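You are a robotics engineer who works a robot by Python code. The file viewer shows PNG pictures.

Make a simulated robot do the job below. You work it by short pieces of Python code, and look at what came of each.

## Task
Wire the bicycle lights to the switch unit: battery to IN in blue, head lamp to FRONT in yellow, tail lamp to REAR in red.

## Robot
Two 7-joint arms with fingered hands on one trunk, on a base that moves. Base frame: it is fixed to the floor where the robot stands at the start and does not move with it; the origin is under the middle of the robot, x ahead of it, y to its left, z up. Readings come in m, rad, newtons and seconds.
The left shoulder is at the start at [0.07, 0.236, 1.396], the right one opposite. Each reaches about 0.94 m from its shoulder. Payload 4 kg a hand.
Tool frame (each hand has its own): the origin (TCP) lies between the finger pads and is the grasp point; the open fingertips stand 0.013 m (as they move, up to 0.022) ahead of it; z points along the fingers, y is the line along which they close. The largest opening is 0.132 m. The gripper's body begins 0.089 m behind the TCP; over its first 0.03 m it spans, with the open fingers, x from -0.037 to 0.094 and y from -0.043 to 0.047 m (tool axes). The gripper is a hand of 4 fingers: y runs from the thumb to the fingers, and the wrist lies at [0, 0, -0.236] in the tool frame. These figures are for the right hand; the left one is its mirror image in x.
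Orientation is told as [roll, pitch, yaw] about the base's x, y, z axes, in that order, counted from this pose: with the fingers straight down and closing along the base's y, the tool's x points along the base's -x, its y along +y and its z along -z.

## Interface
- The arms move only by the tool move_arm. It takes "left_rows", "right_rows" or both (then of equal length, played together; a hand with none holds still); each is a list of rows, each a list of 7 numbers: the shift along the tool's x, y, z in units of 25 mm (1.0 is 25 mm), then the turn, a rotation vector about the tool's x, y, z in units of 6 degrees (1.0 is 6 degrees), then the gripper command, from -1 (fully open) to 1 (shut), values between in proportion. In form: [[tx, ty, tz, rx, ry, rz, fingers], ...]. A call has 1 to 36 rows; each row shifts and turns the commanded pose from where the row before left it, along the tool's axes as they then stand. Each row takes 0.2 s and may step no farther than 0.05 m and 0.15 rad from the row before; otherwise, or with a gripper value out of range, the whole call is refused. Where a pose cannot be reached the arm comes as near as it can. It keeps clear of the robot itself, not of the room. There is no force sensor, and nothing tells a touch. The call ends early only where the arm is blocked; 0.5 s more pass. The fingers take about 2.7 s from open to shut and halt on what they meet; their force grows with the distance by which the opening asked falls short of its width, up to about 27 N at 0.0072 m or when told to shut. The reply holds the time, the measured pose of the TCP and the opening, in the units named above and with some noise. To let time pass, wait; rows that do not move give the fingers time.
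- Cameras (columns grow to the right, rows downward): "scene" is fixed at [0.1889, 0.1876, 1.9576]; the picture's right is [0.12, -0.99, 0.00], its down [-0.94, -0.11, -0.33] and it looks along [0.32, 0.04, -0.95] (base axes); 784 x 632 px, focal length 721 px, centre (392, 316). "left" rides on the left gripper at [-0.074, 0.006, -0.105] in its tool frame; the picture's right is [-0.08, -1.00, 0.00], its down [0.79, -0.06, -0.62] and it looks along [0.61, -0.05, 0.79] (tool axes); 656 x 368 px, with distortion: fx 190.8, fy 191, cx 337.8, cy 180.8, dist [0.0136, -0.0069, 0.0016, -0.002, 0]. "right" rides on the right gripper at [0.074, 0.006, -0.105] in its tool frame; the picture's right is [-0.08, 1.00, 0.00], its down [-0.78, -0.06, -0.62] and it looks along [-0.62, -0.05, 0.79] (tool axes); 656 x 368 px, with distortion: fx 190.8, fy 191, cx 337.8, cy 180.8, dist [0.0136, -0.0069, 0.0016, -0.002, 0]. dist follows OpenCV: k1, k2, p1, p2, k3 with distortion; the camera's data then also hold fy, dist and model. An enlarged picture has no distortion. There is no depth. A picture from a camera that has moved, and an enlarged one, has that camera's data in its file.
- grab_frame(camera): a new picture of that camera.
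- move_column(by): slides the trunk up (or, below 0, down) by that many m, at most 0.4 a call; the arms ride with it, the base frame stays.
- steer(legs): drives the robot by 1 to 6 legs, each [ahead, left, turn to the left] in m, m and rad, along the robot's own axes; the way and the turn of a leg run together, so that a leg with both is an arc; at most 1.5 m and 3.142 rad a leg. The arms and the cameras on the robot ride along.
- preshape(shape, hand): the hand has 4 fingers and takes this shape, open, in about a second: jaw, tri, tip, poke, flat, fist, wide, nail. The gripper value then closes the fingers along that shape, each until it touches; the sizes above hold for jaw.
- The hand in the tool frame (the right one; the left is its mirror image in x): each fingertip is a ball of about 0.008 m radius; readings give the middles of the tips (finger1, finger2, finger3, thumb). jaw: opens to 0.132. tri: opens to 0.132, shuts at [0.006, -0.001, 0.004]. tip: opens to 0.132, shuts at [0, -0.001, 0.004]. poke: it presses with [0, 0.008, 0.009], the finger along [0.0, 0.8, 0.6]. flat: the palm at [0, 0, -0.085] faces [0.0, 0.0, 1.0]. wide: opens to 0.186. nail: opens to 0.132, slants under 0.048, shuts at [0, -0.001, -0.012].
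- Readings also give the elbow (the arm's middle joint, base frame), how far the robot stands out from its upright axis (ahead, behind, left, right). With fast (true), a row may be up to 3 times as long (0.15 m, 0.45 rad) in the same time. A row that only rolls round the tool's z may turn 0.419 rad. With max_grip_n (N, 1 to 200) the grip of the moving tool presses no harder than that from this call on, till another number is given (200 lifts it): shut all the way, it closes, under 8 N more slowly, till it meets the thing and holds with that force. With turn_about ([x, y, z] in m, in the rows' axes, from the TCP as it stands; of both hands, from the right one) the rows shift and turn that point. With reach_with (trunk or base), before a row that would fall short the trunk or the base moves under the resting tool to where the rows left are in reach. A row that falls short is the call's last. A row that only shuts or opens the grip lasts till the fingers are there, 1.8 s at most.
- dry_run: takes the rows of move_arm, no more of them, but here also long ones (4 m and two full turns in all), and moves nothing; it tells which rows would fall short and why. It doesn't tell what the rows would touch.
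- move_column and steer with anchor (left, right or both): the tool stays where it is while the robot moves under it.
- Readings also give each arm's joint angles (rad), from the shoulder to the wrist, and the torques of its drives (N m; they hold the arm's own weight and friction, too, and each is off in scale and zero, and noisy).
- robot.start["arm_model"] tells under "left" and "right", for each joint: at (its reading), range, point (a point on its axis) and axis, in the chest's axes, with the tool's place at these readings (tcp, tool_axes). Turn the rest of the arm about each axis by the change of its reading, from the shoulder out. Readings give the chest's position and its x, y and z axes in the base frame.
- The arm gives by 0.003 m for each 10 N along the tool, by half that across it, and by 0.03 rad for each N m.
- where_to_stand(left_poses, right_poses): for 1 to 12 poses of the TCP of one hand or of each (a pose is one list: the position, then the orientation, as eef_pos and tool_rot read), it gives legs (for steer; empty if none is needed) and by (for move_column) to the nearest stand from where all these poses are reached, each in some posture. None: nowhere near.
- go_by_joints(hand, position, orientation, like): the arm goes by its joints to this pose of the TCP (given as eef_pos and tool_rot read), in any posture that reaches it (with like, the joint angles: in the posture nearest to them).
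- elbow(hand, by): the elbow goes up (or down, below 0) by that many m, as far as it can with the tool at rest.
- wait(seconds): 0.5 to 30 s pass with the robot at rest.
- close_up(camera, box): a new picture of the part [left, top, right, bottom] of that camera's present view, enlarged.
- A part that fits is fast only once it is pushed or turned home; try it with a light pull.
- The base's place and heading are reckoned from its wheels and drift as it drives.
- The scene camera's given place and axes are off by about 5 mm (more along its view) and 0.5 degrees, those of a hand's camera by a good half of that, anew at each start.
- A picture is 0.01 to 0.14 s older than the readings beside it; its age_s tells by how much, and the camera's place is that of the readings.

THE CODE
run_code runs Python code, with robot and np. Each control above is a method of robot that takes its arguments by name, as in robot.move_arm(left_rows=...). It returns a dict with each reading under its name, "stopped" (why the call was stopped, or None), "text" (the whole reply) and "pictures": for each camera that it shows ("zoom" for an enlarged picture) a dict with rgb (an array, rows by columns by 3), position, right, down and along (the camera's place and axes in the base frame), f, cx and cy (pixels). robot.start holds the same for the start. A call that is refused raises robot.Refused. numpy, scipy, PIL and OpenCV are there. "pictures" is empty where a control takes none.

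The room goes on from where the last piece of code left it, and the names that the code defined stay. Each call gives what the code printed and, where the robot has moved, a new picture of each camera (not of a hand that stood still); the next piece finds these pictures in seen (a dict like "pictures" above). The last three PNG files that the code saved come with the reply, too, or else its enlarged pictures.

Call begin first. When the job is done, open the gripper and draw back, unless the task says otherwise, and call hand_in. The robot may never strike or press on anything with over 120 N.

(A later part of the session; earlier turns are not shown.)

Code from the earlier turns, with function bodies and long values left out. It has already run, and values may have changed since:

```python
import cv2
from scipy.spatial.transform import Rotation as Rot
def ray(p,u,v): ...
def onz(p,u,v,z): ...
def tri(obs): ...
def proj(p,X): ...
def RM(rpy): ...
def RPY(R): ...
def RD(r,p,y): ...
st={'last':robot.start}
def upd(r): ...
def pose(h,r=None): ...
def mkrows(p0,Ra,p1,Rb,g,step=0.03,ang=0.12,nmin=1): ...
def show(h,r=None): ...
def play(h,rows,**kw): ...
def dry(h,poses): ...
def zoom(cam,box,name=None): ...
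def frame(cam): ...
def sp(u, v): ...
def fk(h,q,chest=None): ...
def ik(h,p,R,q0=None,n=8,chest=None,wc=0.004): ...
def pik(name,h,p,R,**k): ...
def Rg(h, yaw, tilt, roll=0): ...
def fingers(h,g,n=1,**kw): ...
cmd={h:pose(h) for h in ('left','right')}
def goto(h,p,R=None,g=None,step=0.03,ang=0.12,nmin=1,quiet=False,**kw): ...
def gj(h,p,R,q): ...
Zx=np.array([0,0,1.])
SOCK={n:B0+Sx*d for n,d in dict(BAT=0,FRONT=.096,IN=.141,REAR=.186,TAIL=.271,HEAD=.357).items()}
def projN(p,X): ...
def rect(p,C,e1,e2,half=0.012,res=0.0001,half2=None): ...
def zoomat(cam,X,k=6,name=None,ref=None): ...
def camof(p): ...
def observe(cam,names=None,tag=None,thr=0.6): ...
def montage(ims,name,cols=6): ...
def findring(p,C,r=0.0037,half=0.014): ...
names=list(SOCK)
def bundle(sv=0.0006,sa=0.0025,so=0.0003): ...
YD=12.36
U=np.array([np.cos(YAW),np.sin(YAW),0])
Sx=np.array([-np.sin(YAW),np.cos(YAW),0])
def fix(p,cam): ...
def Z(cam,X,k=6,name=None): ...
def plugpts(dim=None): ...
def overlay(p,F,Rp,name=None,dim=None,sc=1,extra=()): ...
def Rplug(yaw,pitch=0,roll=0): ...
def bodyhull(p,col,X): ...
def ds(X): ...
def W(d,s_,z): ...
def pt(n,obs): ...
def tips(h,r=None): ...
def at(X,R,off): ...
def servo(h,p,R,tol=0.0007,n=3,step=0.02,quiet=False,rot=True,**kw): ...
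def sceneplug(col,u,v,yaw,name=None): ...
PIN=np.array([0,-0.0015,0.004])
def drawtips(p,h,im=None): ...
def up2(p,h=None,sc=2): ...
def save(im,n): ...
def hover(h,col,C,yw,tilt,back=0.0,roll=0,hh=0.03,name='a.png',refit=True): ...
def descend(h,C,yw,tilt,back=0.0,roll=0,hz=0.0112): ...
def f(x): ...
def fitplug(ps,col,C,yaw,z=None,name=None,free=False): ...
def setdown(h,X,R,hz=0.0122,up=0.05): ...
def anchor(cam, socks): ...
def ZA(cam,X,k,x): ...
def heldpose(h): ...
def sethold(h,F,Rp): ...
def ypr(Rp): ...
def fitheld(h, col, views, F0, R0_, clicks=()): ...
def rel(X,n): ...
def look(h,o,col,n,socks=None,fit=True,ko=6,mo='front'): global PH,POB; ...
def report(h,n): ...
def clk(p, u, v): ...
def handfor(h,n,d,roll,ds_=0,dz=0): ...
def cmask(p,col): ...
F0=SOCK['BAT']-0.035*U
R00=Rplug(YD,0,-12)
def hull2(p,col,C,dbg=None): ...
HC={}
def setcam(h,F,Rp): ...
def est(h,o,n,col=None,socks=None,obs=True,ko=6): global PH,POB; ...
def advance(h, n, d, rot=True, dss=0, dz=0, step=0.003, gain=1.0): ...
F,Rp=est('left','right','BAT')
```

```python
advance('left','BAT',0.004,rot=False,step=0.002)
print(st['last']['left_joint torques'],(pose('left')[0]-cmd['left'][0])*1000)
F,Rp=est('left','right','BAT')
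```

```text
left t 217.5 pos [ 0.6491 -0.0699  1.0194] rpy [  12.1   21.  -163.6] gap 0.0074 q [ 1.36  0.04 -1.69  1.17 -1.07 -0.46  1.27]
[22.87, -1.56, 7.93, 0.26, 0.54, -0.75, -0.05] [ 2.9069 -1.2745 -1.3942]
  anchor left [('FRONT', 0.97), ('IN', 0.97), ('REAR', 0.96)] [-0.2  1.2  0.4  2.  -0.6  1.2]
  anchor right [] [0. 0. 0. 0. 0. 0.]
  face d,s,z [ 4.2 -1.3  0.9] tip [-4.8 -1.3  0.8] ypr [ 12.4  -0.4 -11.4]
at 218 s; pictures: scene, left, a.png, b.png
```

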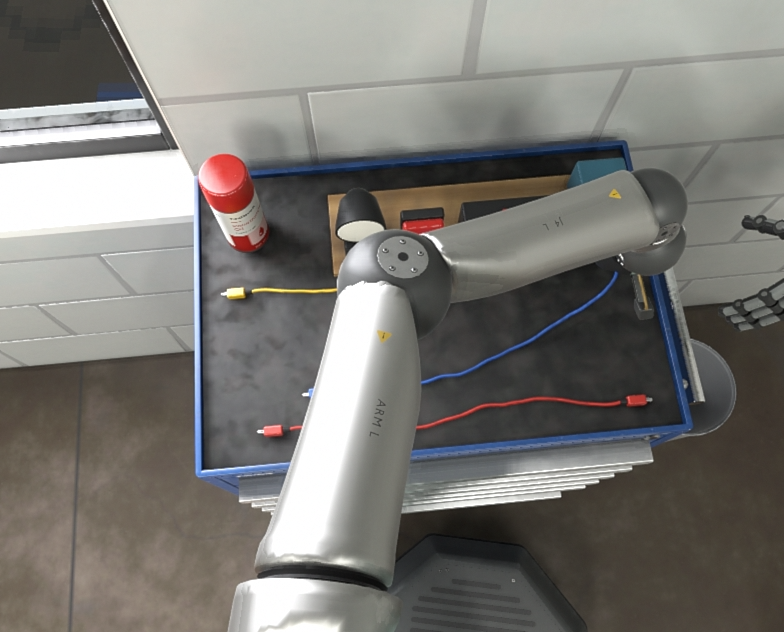

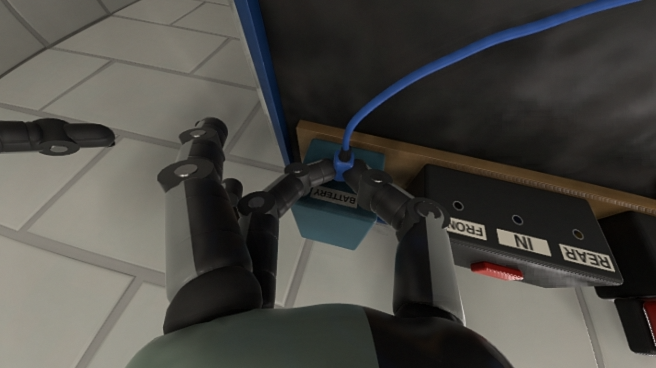

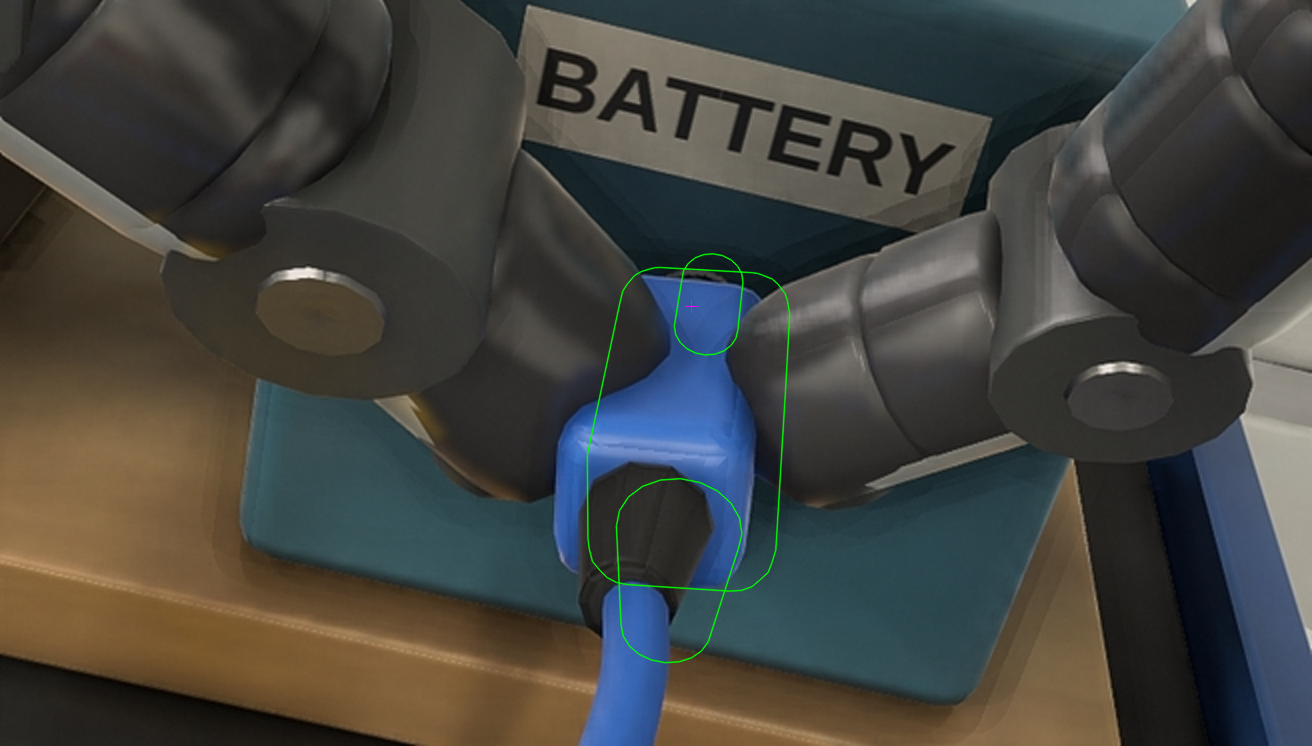

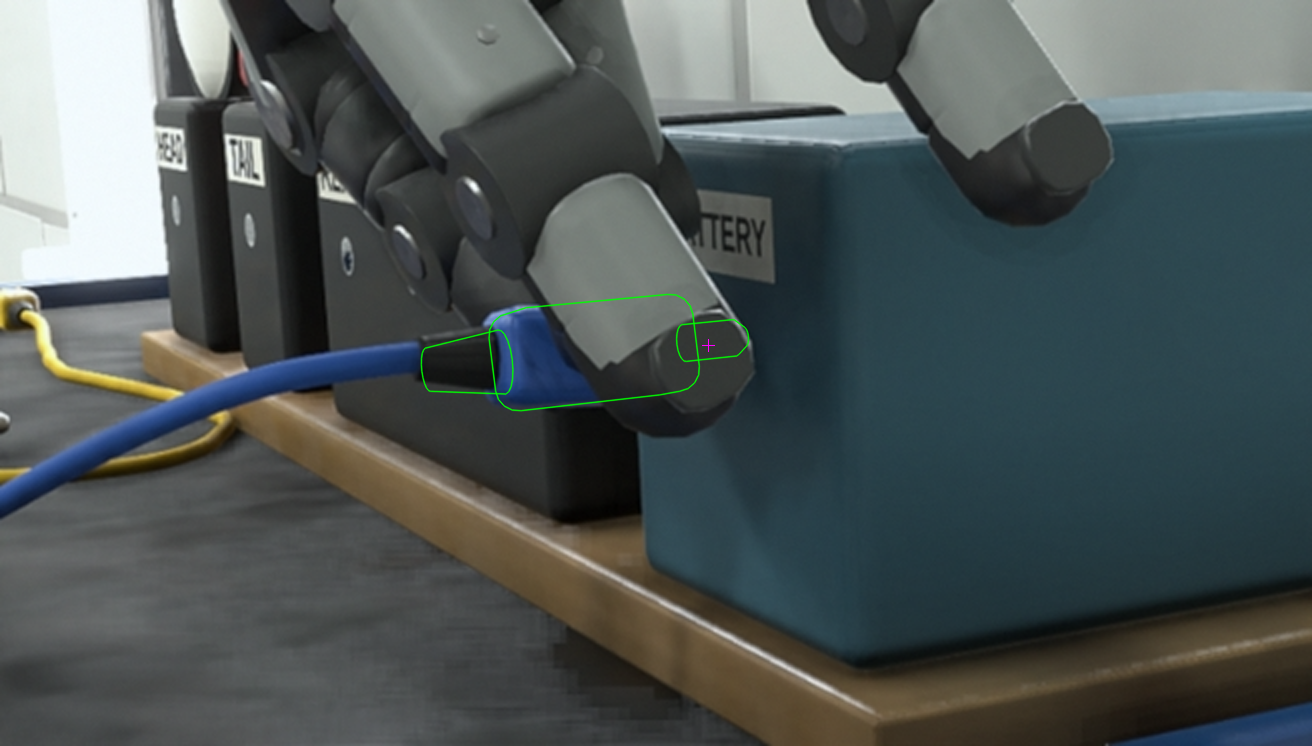

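```python
F,Rp=fitheld('left','blue',[(PH,'all')],F+0.001*Sx-0.001*U,Rp,clicks=[(POB,-0.036,*clk(POB,419,360)),(PH,-0.036,*clk(PH,634,598))])
setcam('left',F,Rp);report('left','BAT');print(st['last']['left_fingertips'])
```

```text
fit: moved [ 0.5  0.2 -1.5] ypr [10.3 -4.8 -9.7] res 0.59
  face d,s,z [ 4.6 -0.3 -0.6] tip [-4.3 -0.6 -1.3] ypr [10.3 -4.8 -9.7]
[[-0.023, 0.0774, 0.0043], [0.0003, 0.0082, 0.0034], [0.0234, 0.079, 0.0041], [0.0002, -0.014, 0.0033]]
at 218 s; pictures: a.png, b.png
```

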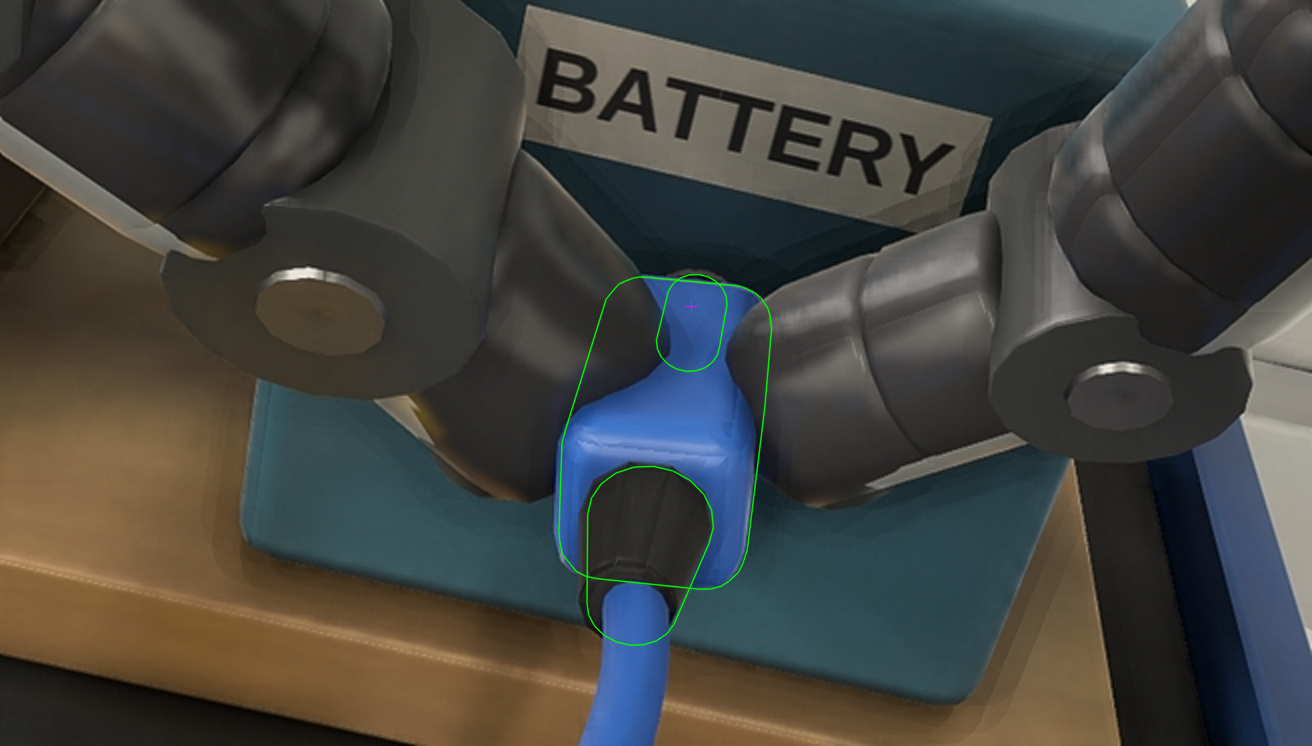

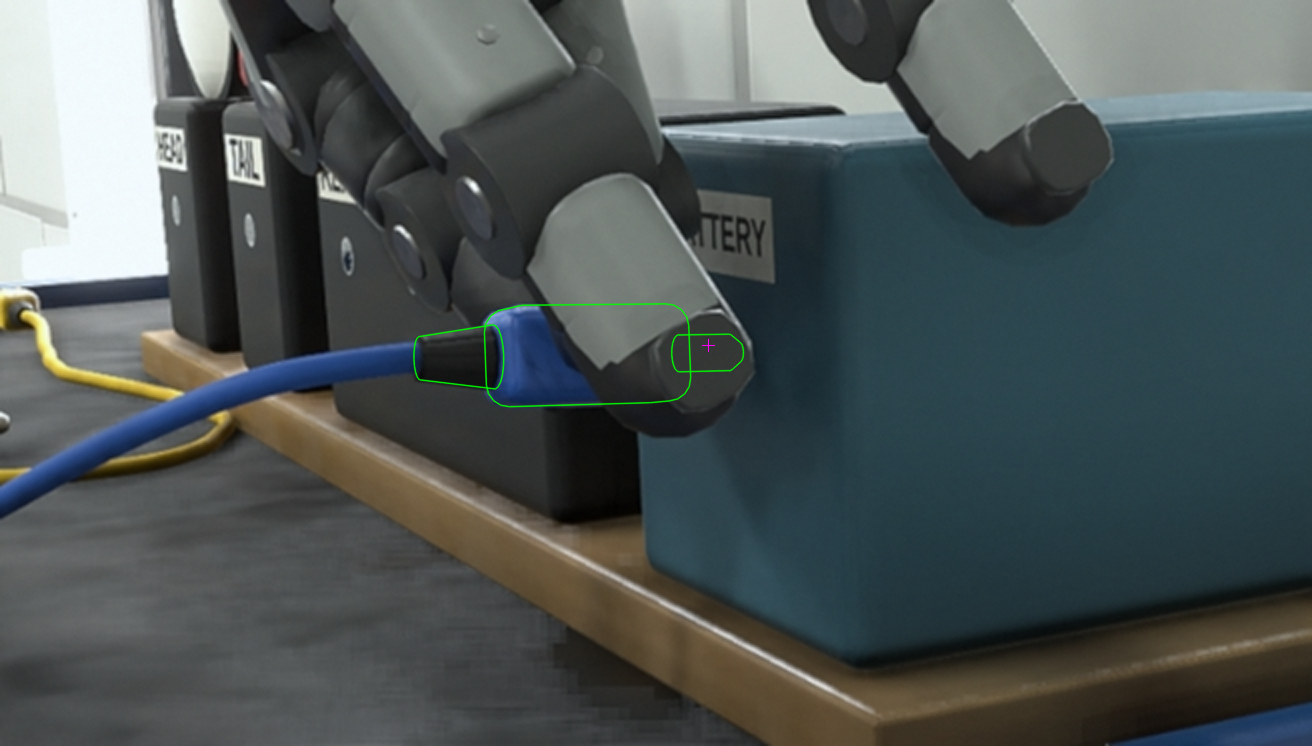

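```python
def push(h,dd,dss=0,dz=0,step=0.0015):
    goto(h,cmd[h][0]+dd*U+dss*Sx+dz*Zx,step=step,nmin=2,quiet=True);show(h)
    e=pose(h)[0]-cmd[h][0];print('  lag u,s,z',(np.array([e@U,e@Sx,e[2]])*1000).round(1),'tq',st['last'][h+'_joint torques'],'tips',st['last'][h+'_fingertips'][1::2])
def refit(h,o,n,col,clicks=(),obs=True):
    F,Rp=est(h,o,n,obs=obs)
    F,Rp=fitheld(h,col,[(PH,'all')],F,Rp,clicks=clicks);setcam(h,F,Rp);report(h,n);return F,Rp
push('left',0.004,0.0003,-0.0013)
F,Rp=refit('left','right','BAT','blue')
```

```text
left t 219.1 pos [ 0.6505 -0.07    1.0196] rpy [  12.3   21.  -163.8] gap 0.0085 q [ 1.36  0.04 -1.69  1.15 -1.06 -0.45  1.26]
  lag u,s,z [-0.1 -2.6  0.1] tq [23.63, 1.25, 7.87, -1.22, 0.79, -1.53, 0.0] tips [[0.0003, 0.0082, 0.0034], [0.0, -0.0132, 0.0027]]
  anchor left [('FRONT', 0.96), ('IN', 0.96), ('REAR', 0.95)] [-0.2  0.  -0.3 -1.2  0.7  1. ]
  anchor right [] [0. 0. 0. 0. 0. 0.]
  face d,s,z [ 3.2  0.1 -1.2] tip [-5.8 -0.3 -2. ] ypr [10.1 -5.  -9.9]
  fit: moved [-0.3 -0.4  0.7] ypr [  8.1  -2.4 -12.6] res 0.37
  face d,s,z [ 3.5 -0.3 -0.4] tip [-5.4 -0.9 -0.8] ypr [  8.1  -2.4 -12.6]
at 219 s; pictures: scene, a.png, b.png
```

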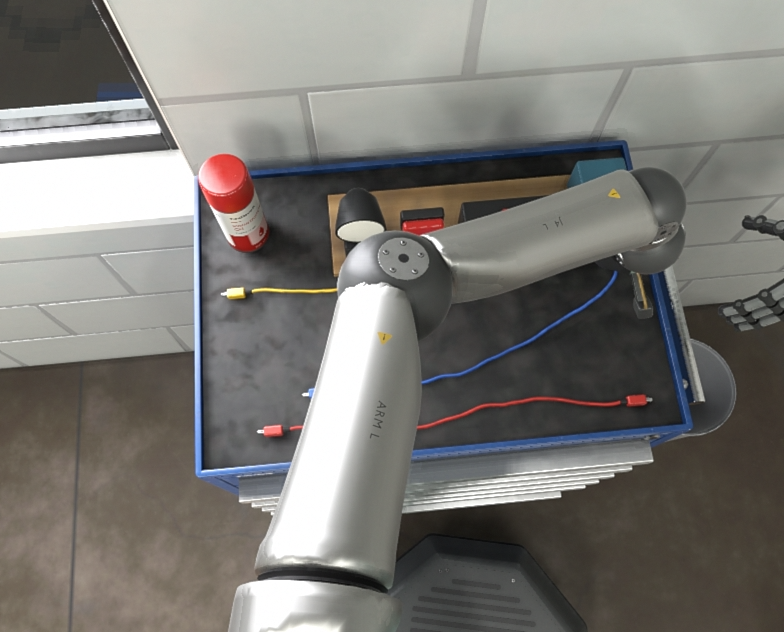

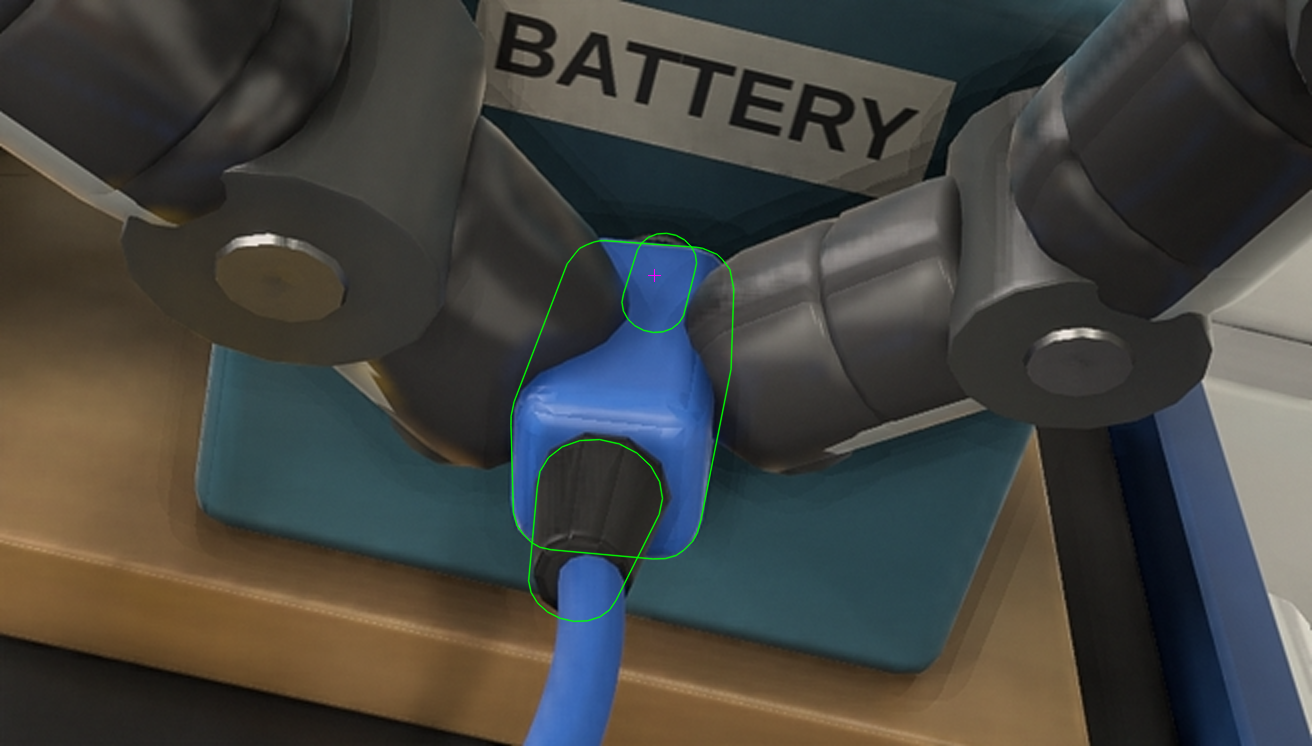

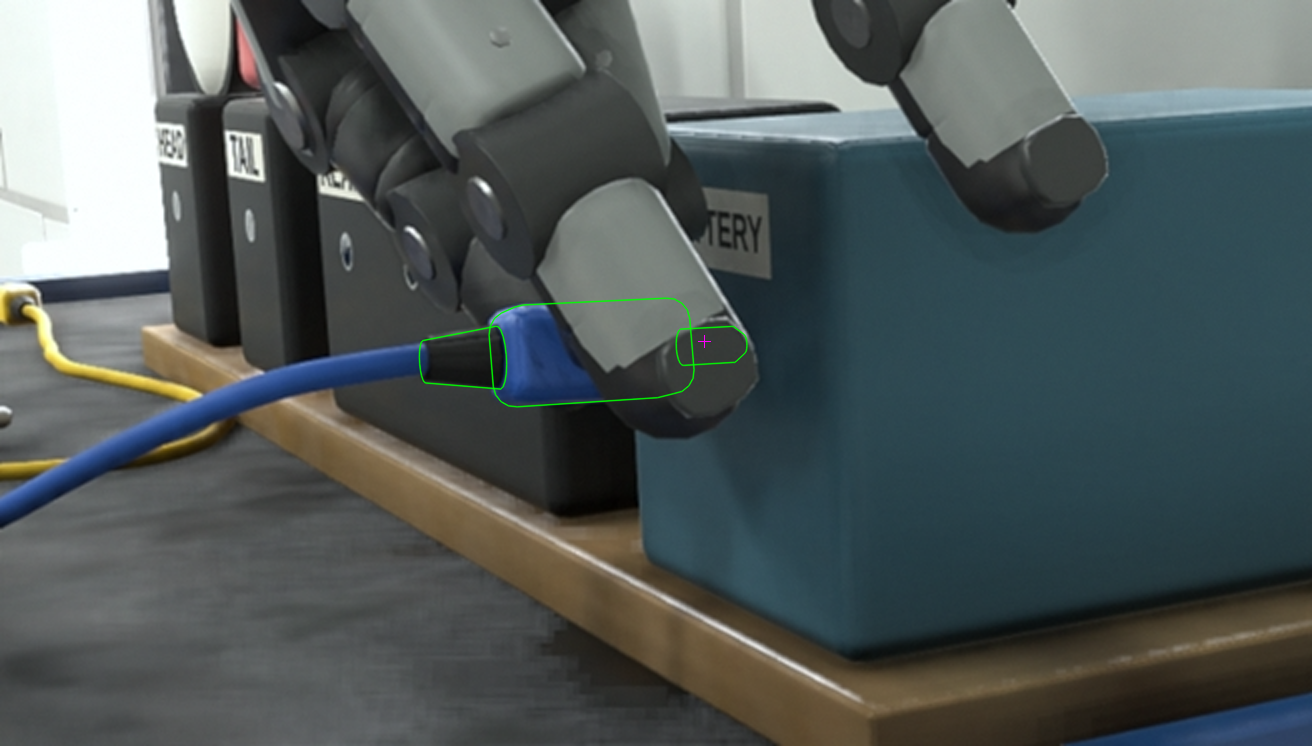

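```python
push('left',0.003,-0.0008,-0.0003)
F,Rp=refit('left','right','BAT','blue')
```

```text
left t 220.0 pos [ 0.6525 -0.0701  1.0198] rpy [  12.2   21.  -163.9] gap 0.0085 q [ 1.36  0.04 -1.69  1.13 -1.06 -0.44  1.25]
  lag u,s,z [-1.2 -2.3  0.6] tq [25.27, 1.45, 8.21, -2.89, 1.54, -2.28, -0.04] tips [[0.0003, 0.0082, 0.0034], [0.0, -0.0132, 0.0027]]
  anchor left [('FRONT', 0.96), ('IN', 0.96), ('REAR', 0.95)] [-0.1  0.2  0.3  0.3 -0.6  1.6]
  anchor right [] [0. 0. 0. 0. 0. 0.]
  face d,s,z [ 2.1 -0.4 -0.6] tip [-6.8 -1.1 -1. ] ypr [  8.1  -2.5 -12.5]
  fit: moved [ 0.3 -0.  -0.3] ypr [  8.   -2.7 -13.1] res 0.38
  face d,s,z [ 1.9 -0.5 -1. ] tip [-7.1 -1.2 -1.4] ypr [  8.   -2.7 -13.1]
at 220 s; pictures: scene, a.png, b.png
```

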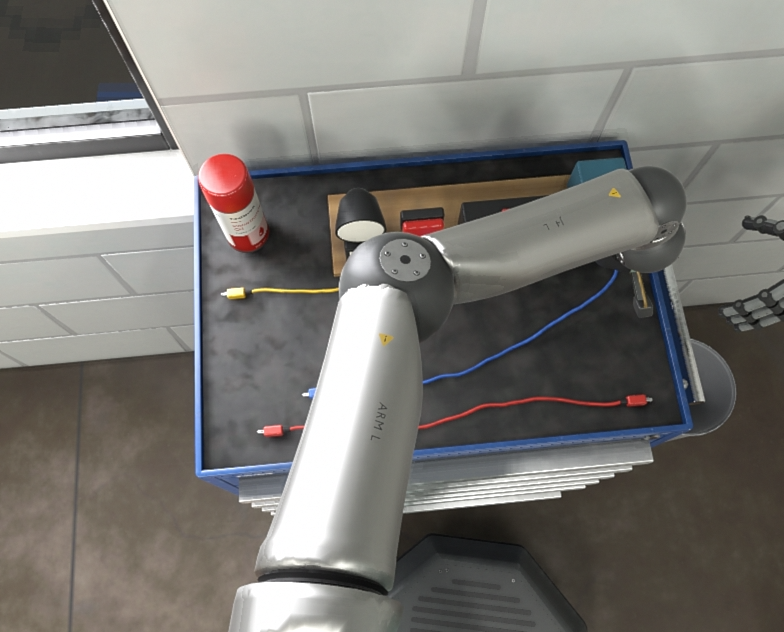

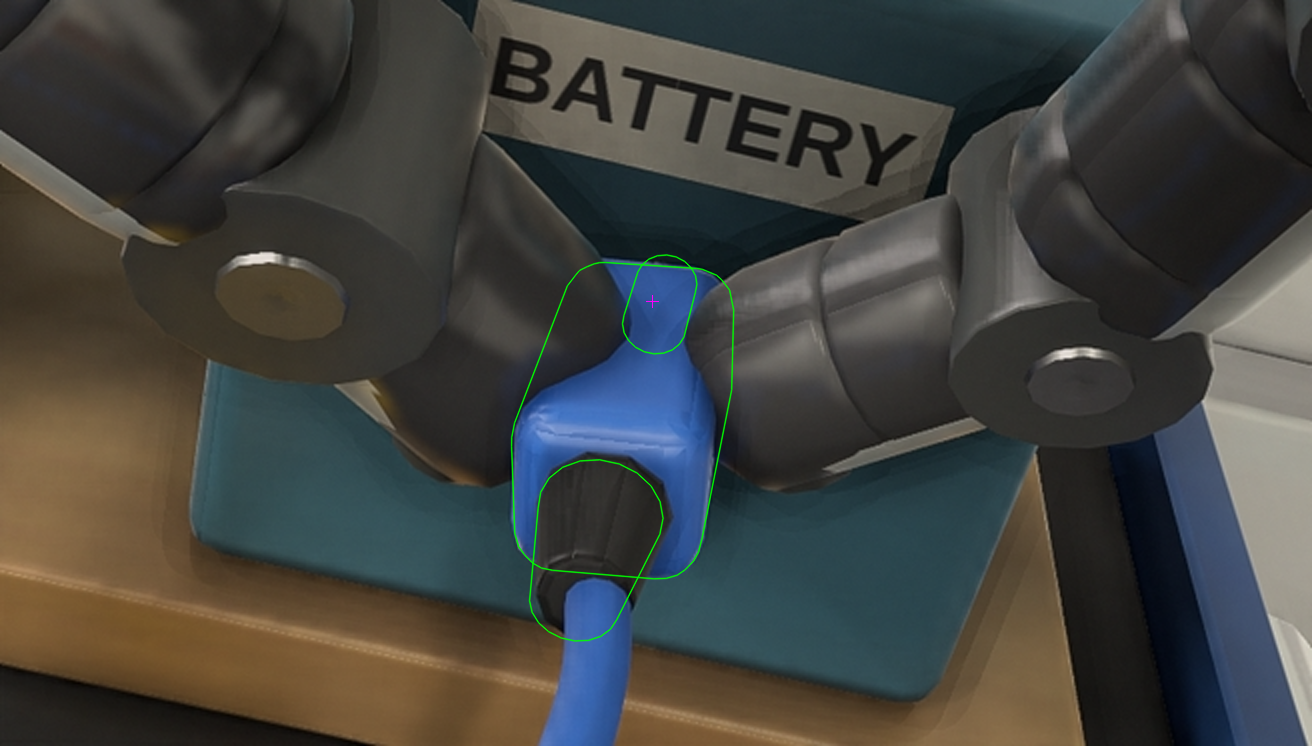

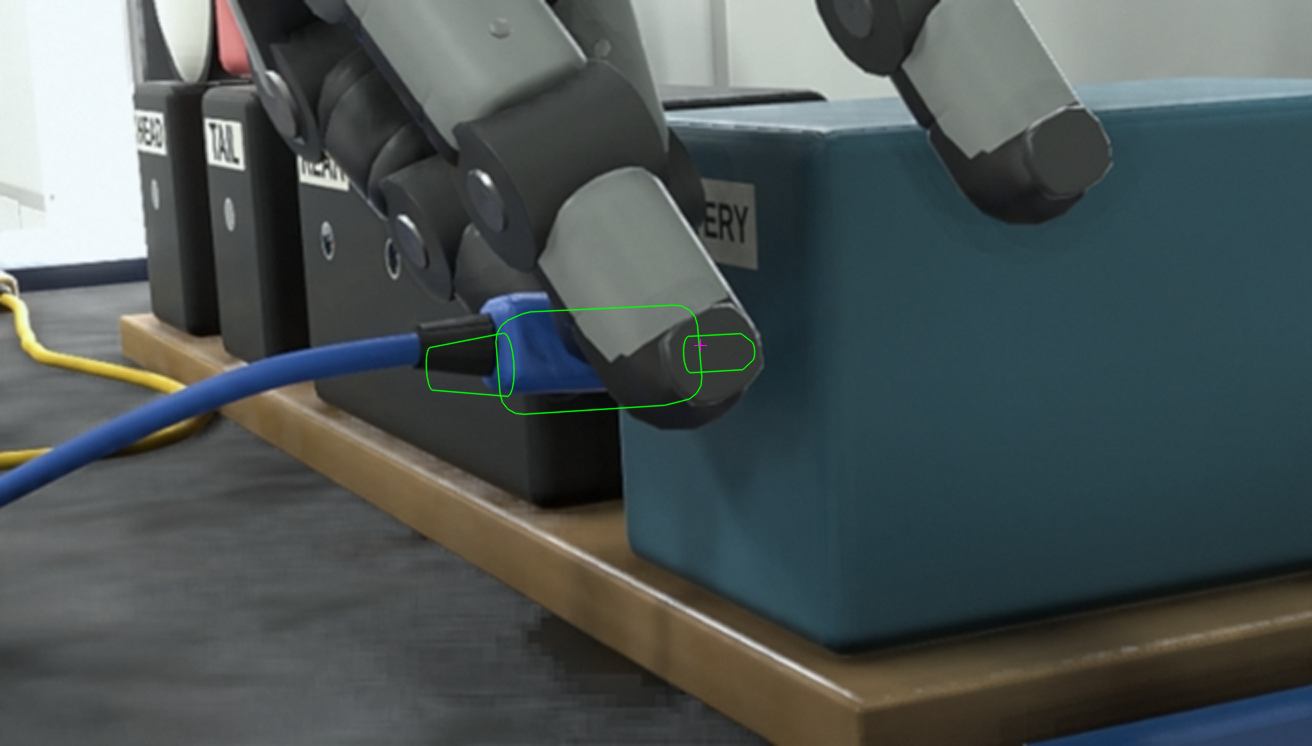

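```python
push('left',0.003,-0.0005,0)
F,Rp=refit('left','right','BAT','blue')
```

```text
left t 221.0 pos [ 0.6567 -0.0697  1.0177] rpy [  12.2   21.  -163.6] gap 0.0085 q [ 1.36  0.03 -1.69  1.12 -1.05 -0.44  1.24]
  lag u,s,z [ 0.  -2.3 -1.5] tq [25.73, 1.44, 8.0, -1.84, 1.62, -2.1, -0.05] tips [[0.0003, 0.0082, 0.0034], [0.0, -0.0132, 0.0027]]
  anchor left [('FRONT', 0.96), ('IN', 0.96), ('REAR', 0.95)] [-0.7  0.3 -0.3 -0.3  1.5  2.2]
  anchor right [] [0. 0. 0. 0. 0. 0.]
  face d,s,z [-2.4 -1.  -1.4] tip [-11.3  -1.7  -1.9] ypr [  8.2  -2.8 -13.1]
  fit: moved [0.  0.2 0.3] ypr [  8.7  -1.5 -13.1] res 0.37
  face d,s,z [-2.4 -0.9 -1.1] tip [-11.4  -1.4  -1.4] ypr [  8.7  -1.5 -13.1]
at 221 s; pictures: scene, left, a.png, b.png
```

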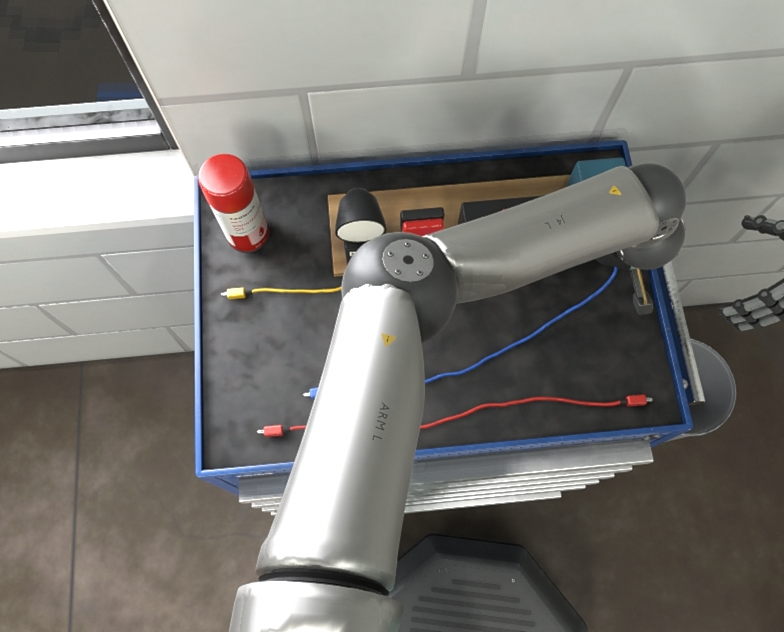

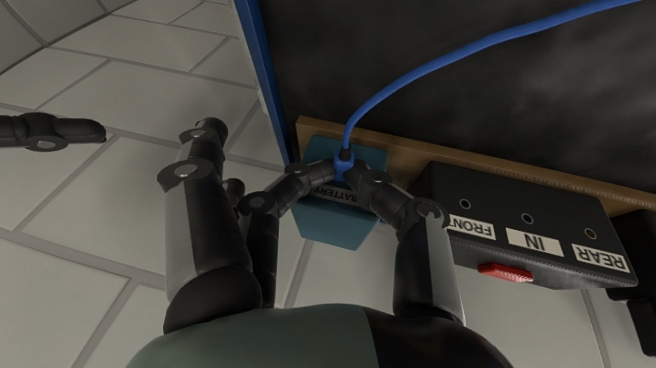

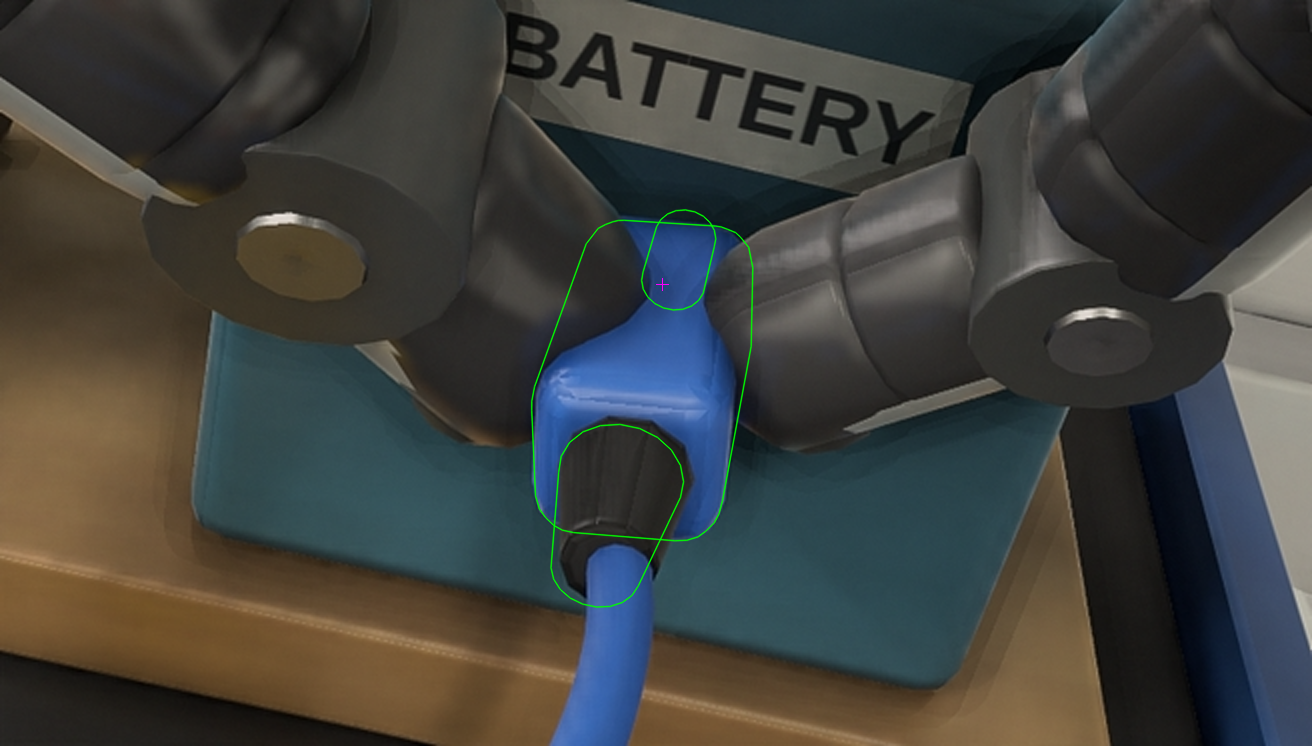

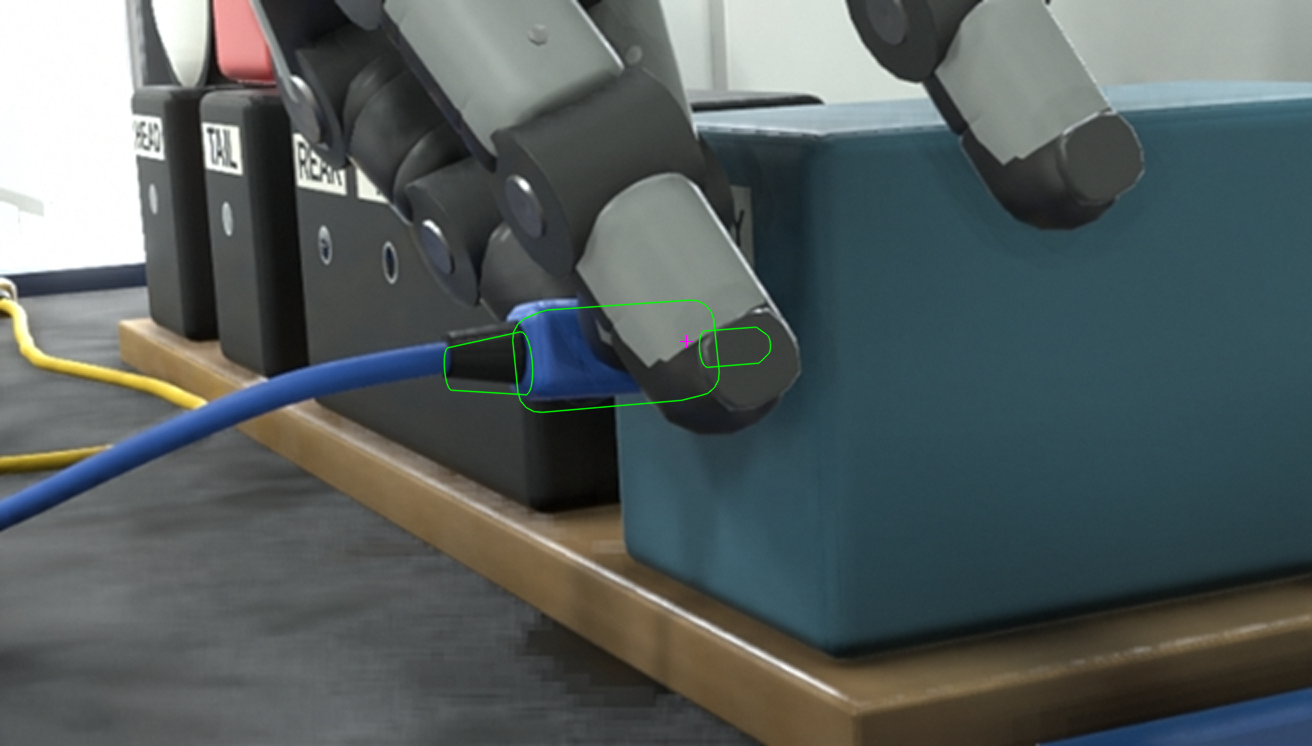

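```python
push('left',0.0015)
push('left',-0.0045)
push('left',-0.003)
push('left',0.003)
fingers('left',0.6,n=2)
P0=cmd['left'][0].copy()
goto('left',P0-0.012*U+[0,0,0.035],step=0.008)
goto('left',W(0.15,0.25,1.12),Rg('left',-20,20))
pb=Z('right',SOCK['BAT']-0.015*U,6);ps=Z('scene',SOCK['BAT']-0.015*U,6)
save(np.ascontiguousarray(overlay(pb,SOCK['BAT'],Rplug(YD,0,-12),sc=2)[::-1,::-1]),'a.png');overlay(ps,SOCK['BAT'],Rplug(YD,0,-12),'b.png');save(ps['rgb'],'c.png')
```

```text
left t 221.5 pos [ 0.6569 -0.0697  1.0176] rpy [  12.2   21.  -163.6] gap 0.0085 q [ 1.36  0.03 -1.69  1.11 -1.05 -0.44  1.24]
  lag u,s,z [-1.3 -2.3 -1.6] tq [25.41, 1.11, 8.46, -3.27, 1.98, -2.32, -0.06] tips [[0.0003, 0.0082, 0.0034], [0.0, -0.0132, 0.0027]]
left t 222.3 pos [ 0.6564 -0.0697  1.0175] rpy [  12.1   21.  -163.6] gap 0.0085 q [ 1.35  0.03 -1.69  1.13 -1.05 -0.45  1.24]
  lag u,s,z [ 2.7 -2.2 -1.7] tq [22.72, 0.19, 8.47, 0.09, 0.71, -1.13, 0.08] tips [[0.0003, 0.0082, 0.0034], [0.0, -0.0132, 0.0027]]
left t 223.4 pos [ 0.6557 -0.0698  1.0178] rpy [  12.3   21.3 -163.7] gap 0.0087 q [ 1.35  0.04 -1.69  1.14 -1.05 -0.46  1.25]
  lag u,s,z [ 5.  -2.2 -1.4] tq [20.11, -1.39, 7.26, 1.82, -0.44, 0.01, 0.14] tips [[0.0003, 0.0082, 0.0034], [-0.0003, -0.0125, 0.0017]]
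left t 224.3 pos [ 0.656  -0.0699  1.0178] rpy [  12.2   21.2 -163.5] gap 0.0086 q [ 1.35  0.04 -1.69  1.13 -1.05 -0.45  1.24]
  lag u,s,z [ 2.3 -2.3 -1.4] tq [21.59, -1.32, 7.52, 0.29, 0.47, -0.53, -0.01] tips [[0.0003, 0.0082, 0.0034], [-0.0003, -0.0125, 0.0017]]
left t 226.2 pos [ 0.6569 -0.0687  1.0168] rpy [  12.2   21.1 -163.5] gap 0.0272 q [ 1.35  0.04 -1.69  1.13 -1.05 -0.45  1.24]
  tips [[-0.0233, 0.1018, -0.0118], [0.0001, 0.0211, 0.0051], [0.0228, 0.0985, -0.0085], [-0.0001, -0.0227, 0.0049]]
left t 227.8 pos [ 0.6457 -0.0719  1.0524] rpy [  12.2   21.1 -163.5] gap 0.0272 q [ 1.42  0.06 -1.66  1.24 -1.15 -0.44  1.35]
    err mm [ 4.2 -1.2 -1.8] deg [0.33 0.15 0.3 ]
left t 230.5 pos [0.4736 0.1468 1.1193] rpy [ -0.1  19.9 160.1] gap 0.0272 q [ 1.65  0.78 -1.79  2.26 -1.25 -0.38  1.08]
    err mm [ 4.4  0.4 -0.7] deg [0.12 0.02 0.18]
at 231 s; pictures: scene, left, a.png, b.png, c.png
```

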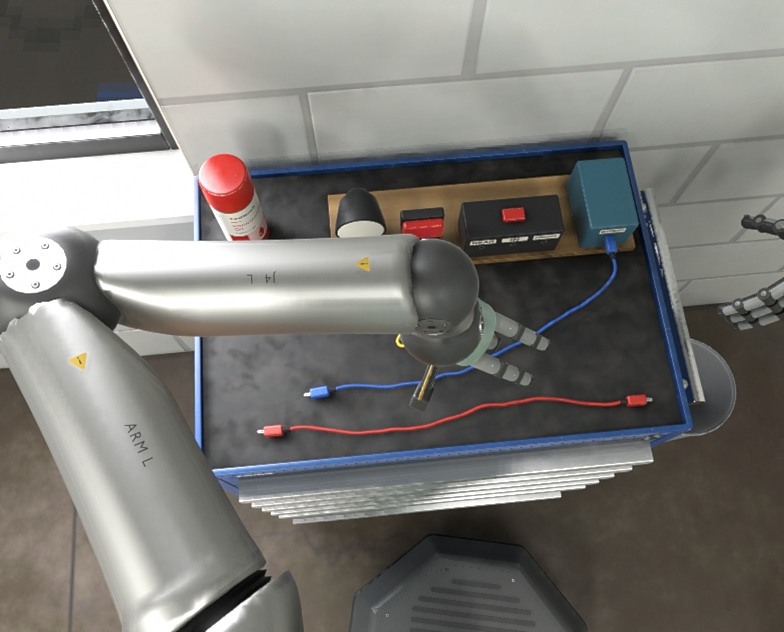

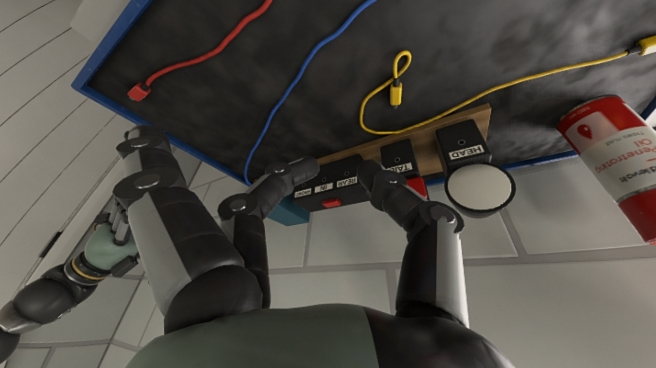

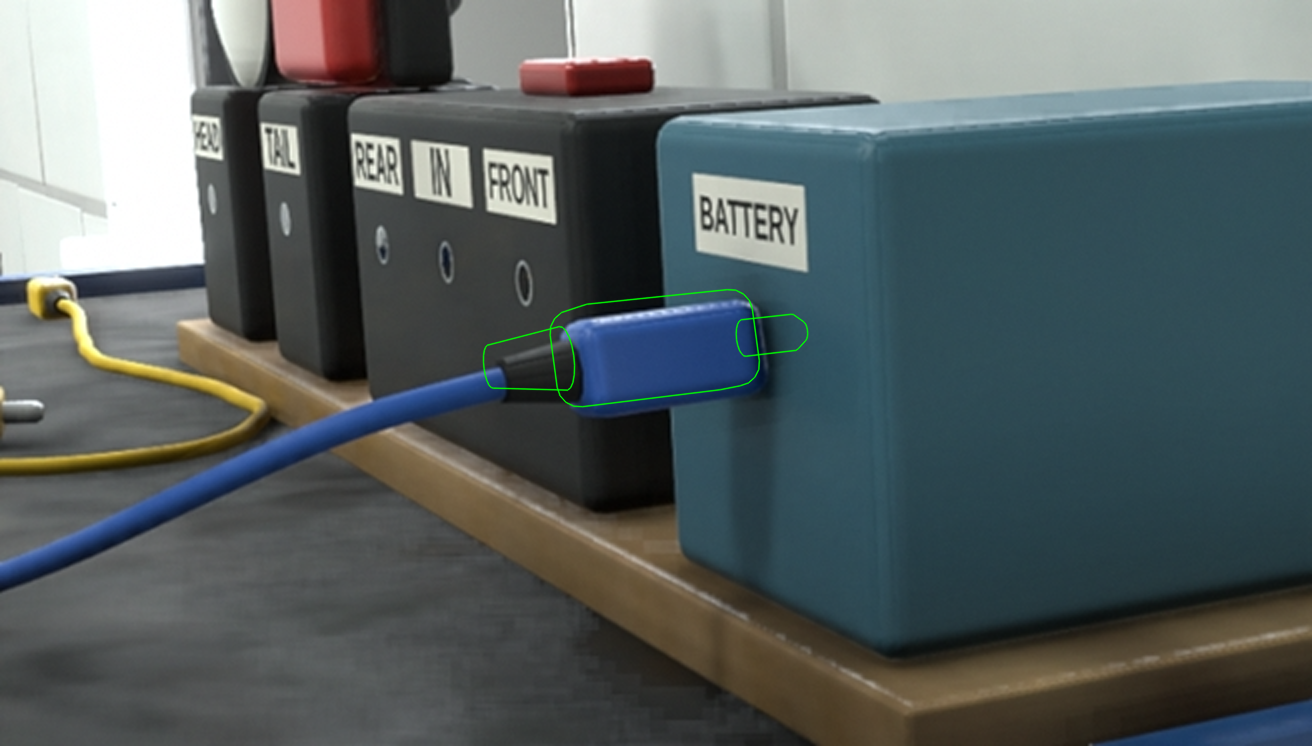

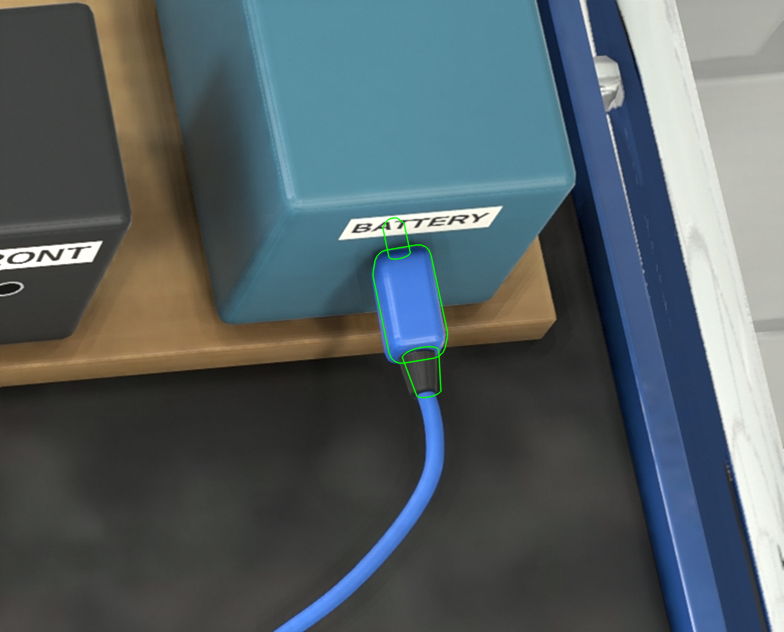

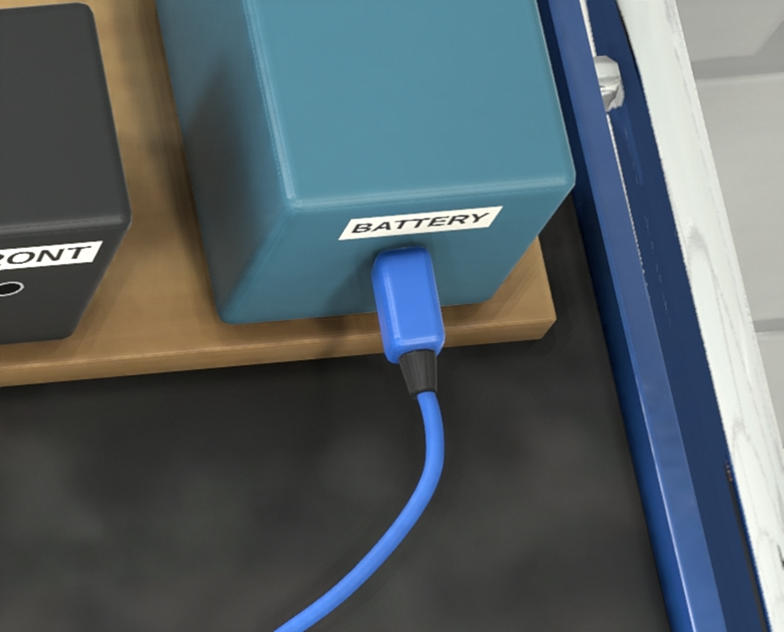

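```python
goto('left',[0.45,0.42,1.14],Rg('left',12,10))
C,yw=sceneplug('blue',318,393,100,'a.png')
qL=np.array(st['last']['left_joint angles'])
for th in (0,10,15,22):
    R=Rg('left',yw,th)
    pik('blueL %d'%th,'left',at(C+[0,0,0.005],R,PIN),R,q0=np.array([1.5,0.7,-1.9,1.9,-1.2,-0.1,2.6]))
    dry('left',[(at(C+[0,0,0.1],R,PIN),R),(at(C+[0,0,0.005],R,PIN),R)])
```

```text
left t 233.8 pos [0.4504 0.4171 1.1393] rpy [  -0.3   10.1 -167.9] gap 0.0272 q [ 1.77  1.38 -1.79  2.09 -1.42 -0.13  0.92]
    err mm [ 0.4 -2.9 -0.7] deg [ 0.29 -0.02  0.17]
plug blue C [0.4017 0.3174 0.9662] dsh [0.1794 0.4315 0.0062] yaw 108.4 res 1.29
blueL 0 left 
    margin 0.26 [ 1.3   1.09 -1.8   1.99 -1.19 -0.29  2.75] elbow [0.25 0.53 1.4 ]
8 every row is in reach
left fingertips at the last pose, as now bent (base frame): [[0.509, 0.329, 0.988], [0.425, 0.325, 0.971], [0.496, 0.373, 0.988], [0.383, 0.311, 0.972]]
blueL 10 left 
    margin 0.05 [ 1.49  0.89 -2.04  1.96 -1.26 -0.28  2.95] elbow [0.31 0.49 1.42]
8 every row is in reach
left fingertips at the last pose, as now bent (base frame): [[0.51, 0.326, 0.984], [0.425, 0.325, 0.971], [0.497, 0.37, 0.991], [0.383, 0.311, 0.972]]
blueL 15 left 
    margin 0.00 [ 1.37  0.84 -1.9   1.91 -1.43 -0.32  3.  ] elbow [0.32 0.47 1.39]
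8 left hand would fall short: row 6, 7 (row 6: joint 5, 7 at its end (1 is at the shoulder); short by 0.007 m and 0.087 rad; another posture of the arm reaches the last pose; with reach_with the robot looks for a place from which the rows are in reach)
left fingertips at the last pose, as now bent (base frame): [[0.51, 0.326, 0.981], [0.425, 0.325, 0.971], [0.497, 0.368, 0.993], [0.383, 0.311, 0.972]]
blueL 22 left none
8 left hand would fall short: row 6, 7, 8 (row 6: joint 5, 7 at its end (1 is at the shoulder); short by 0.014 m and 0.175 rad; the last pose is in reach with the trunk moved by -0.05 m; with reach_with the robot looks for a place from which the rows are in reach)
left fingertips at the last pose, as now bent (base frame): [[0.511, 0.325, 0.978], [0.425, 0.325, 0.971], [0.498, 0.365, 0.995], [0.383, 0.311, 0.972]]
at 234 s; pictures: scene, left, a.png
```

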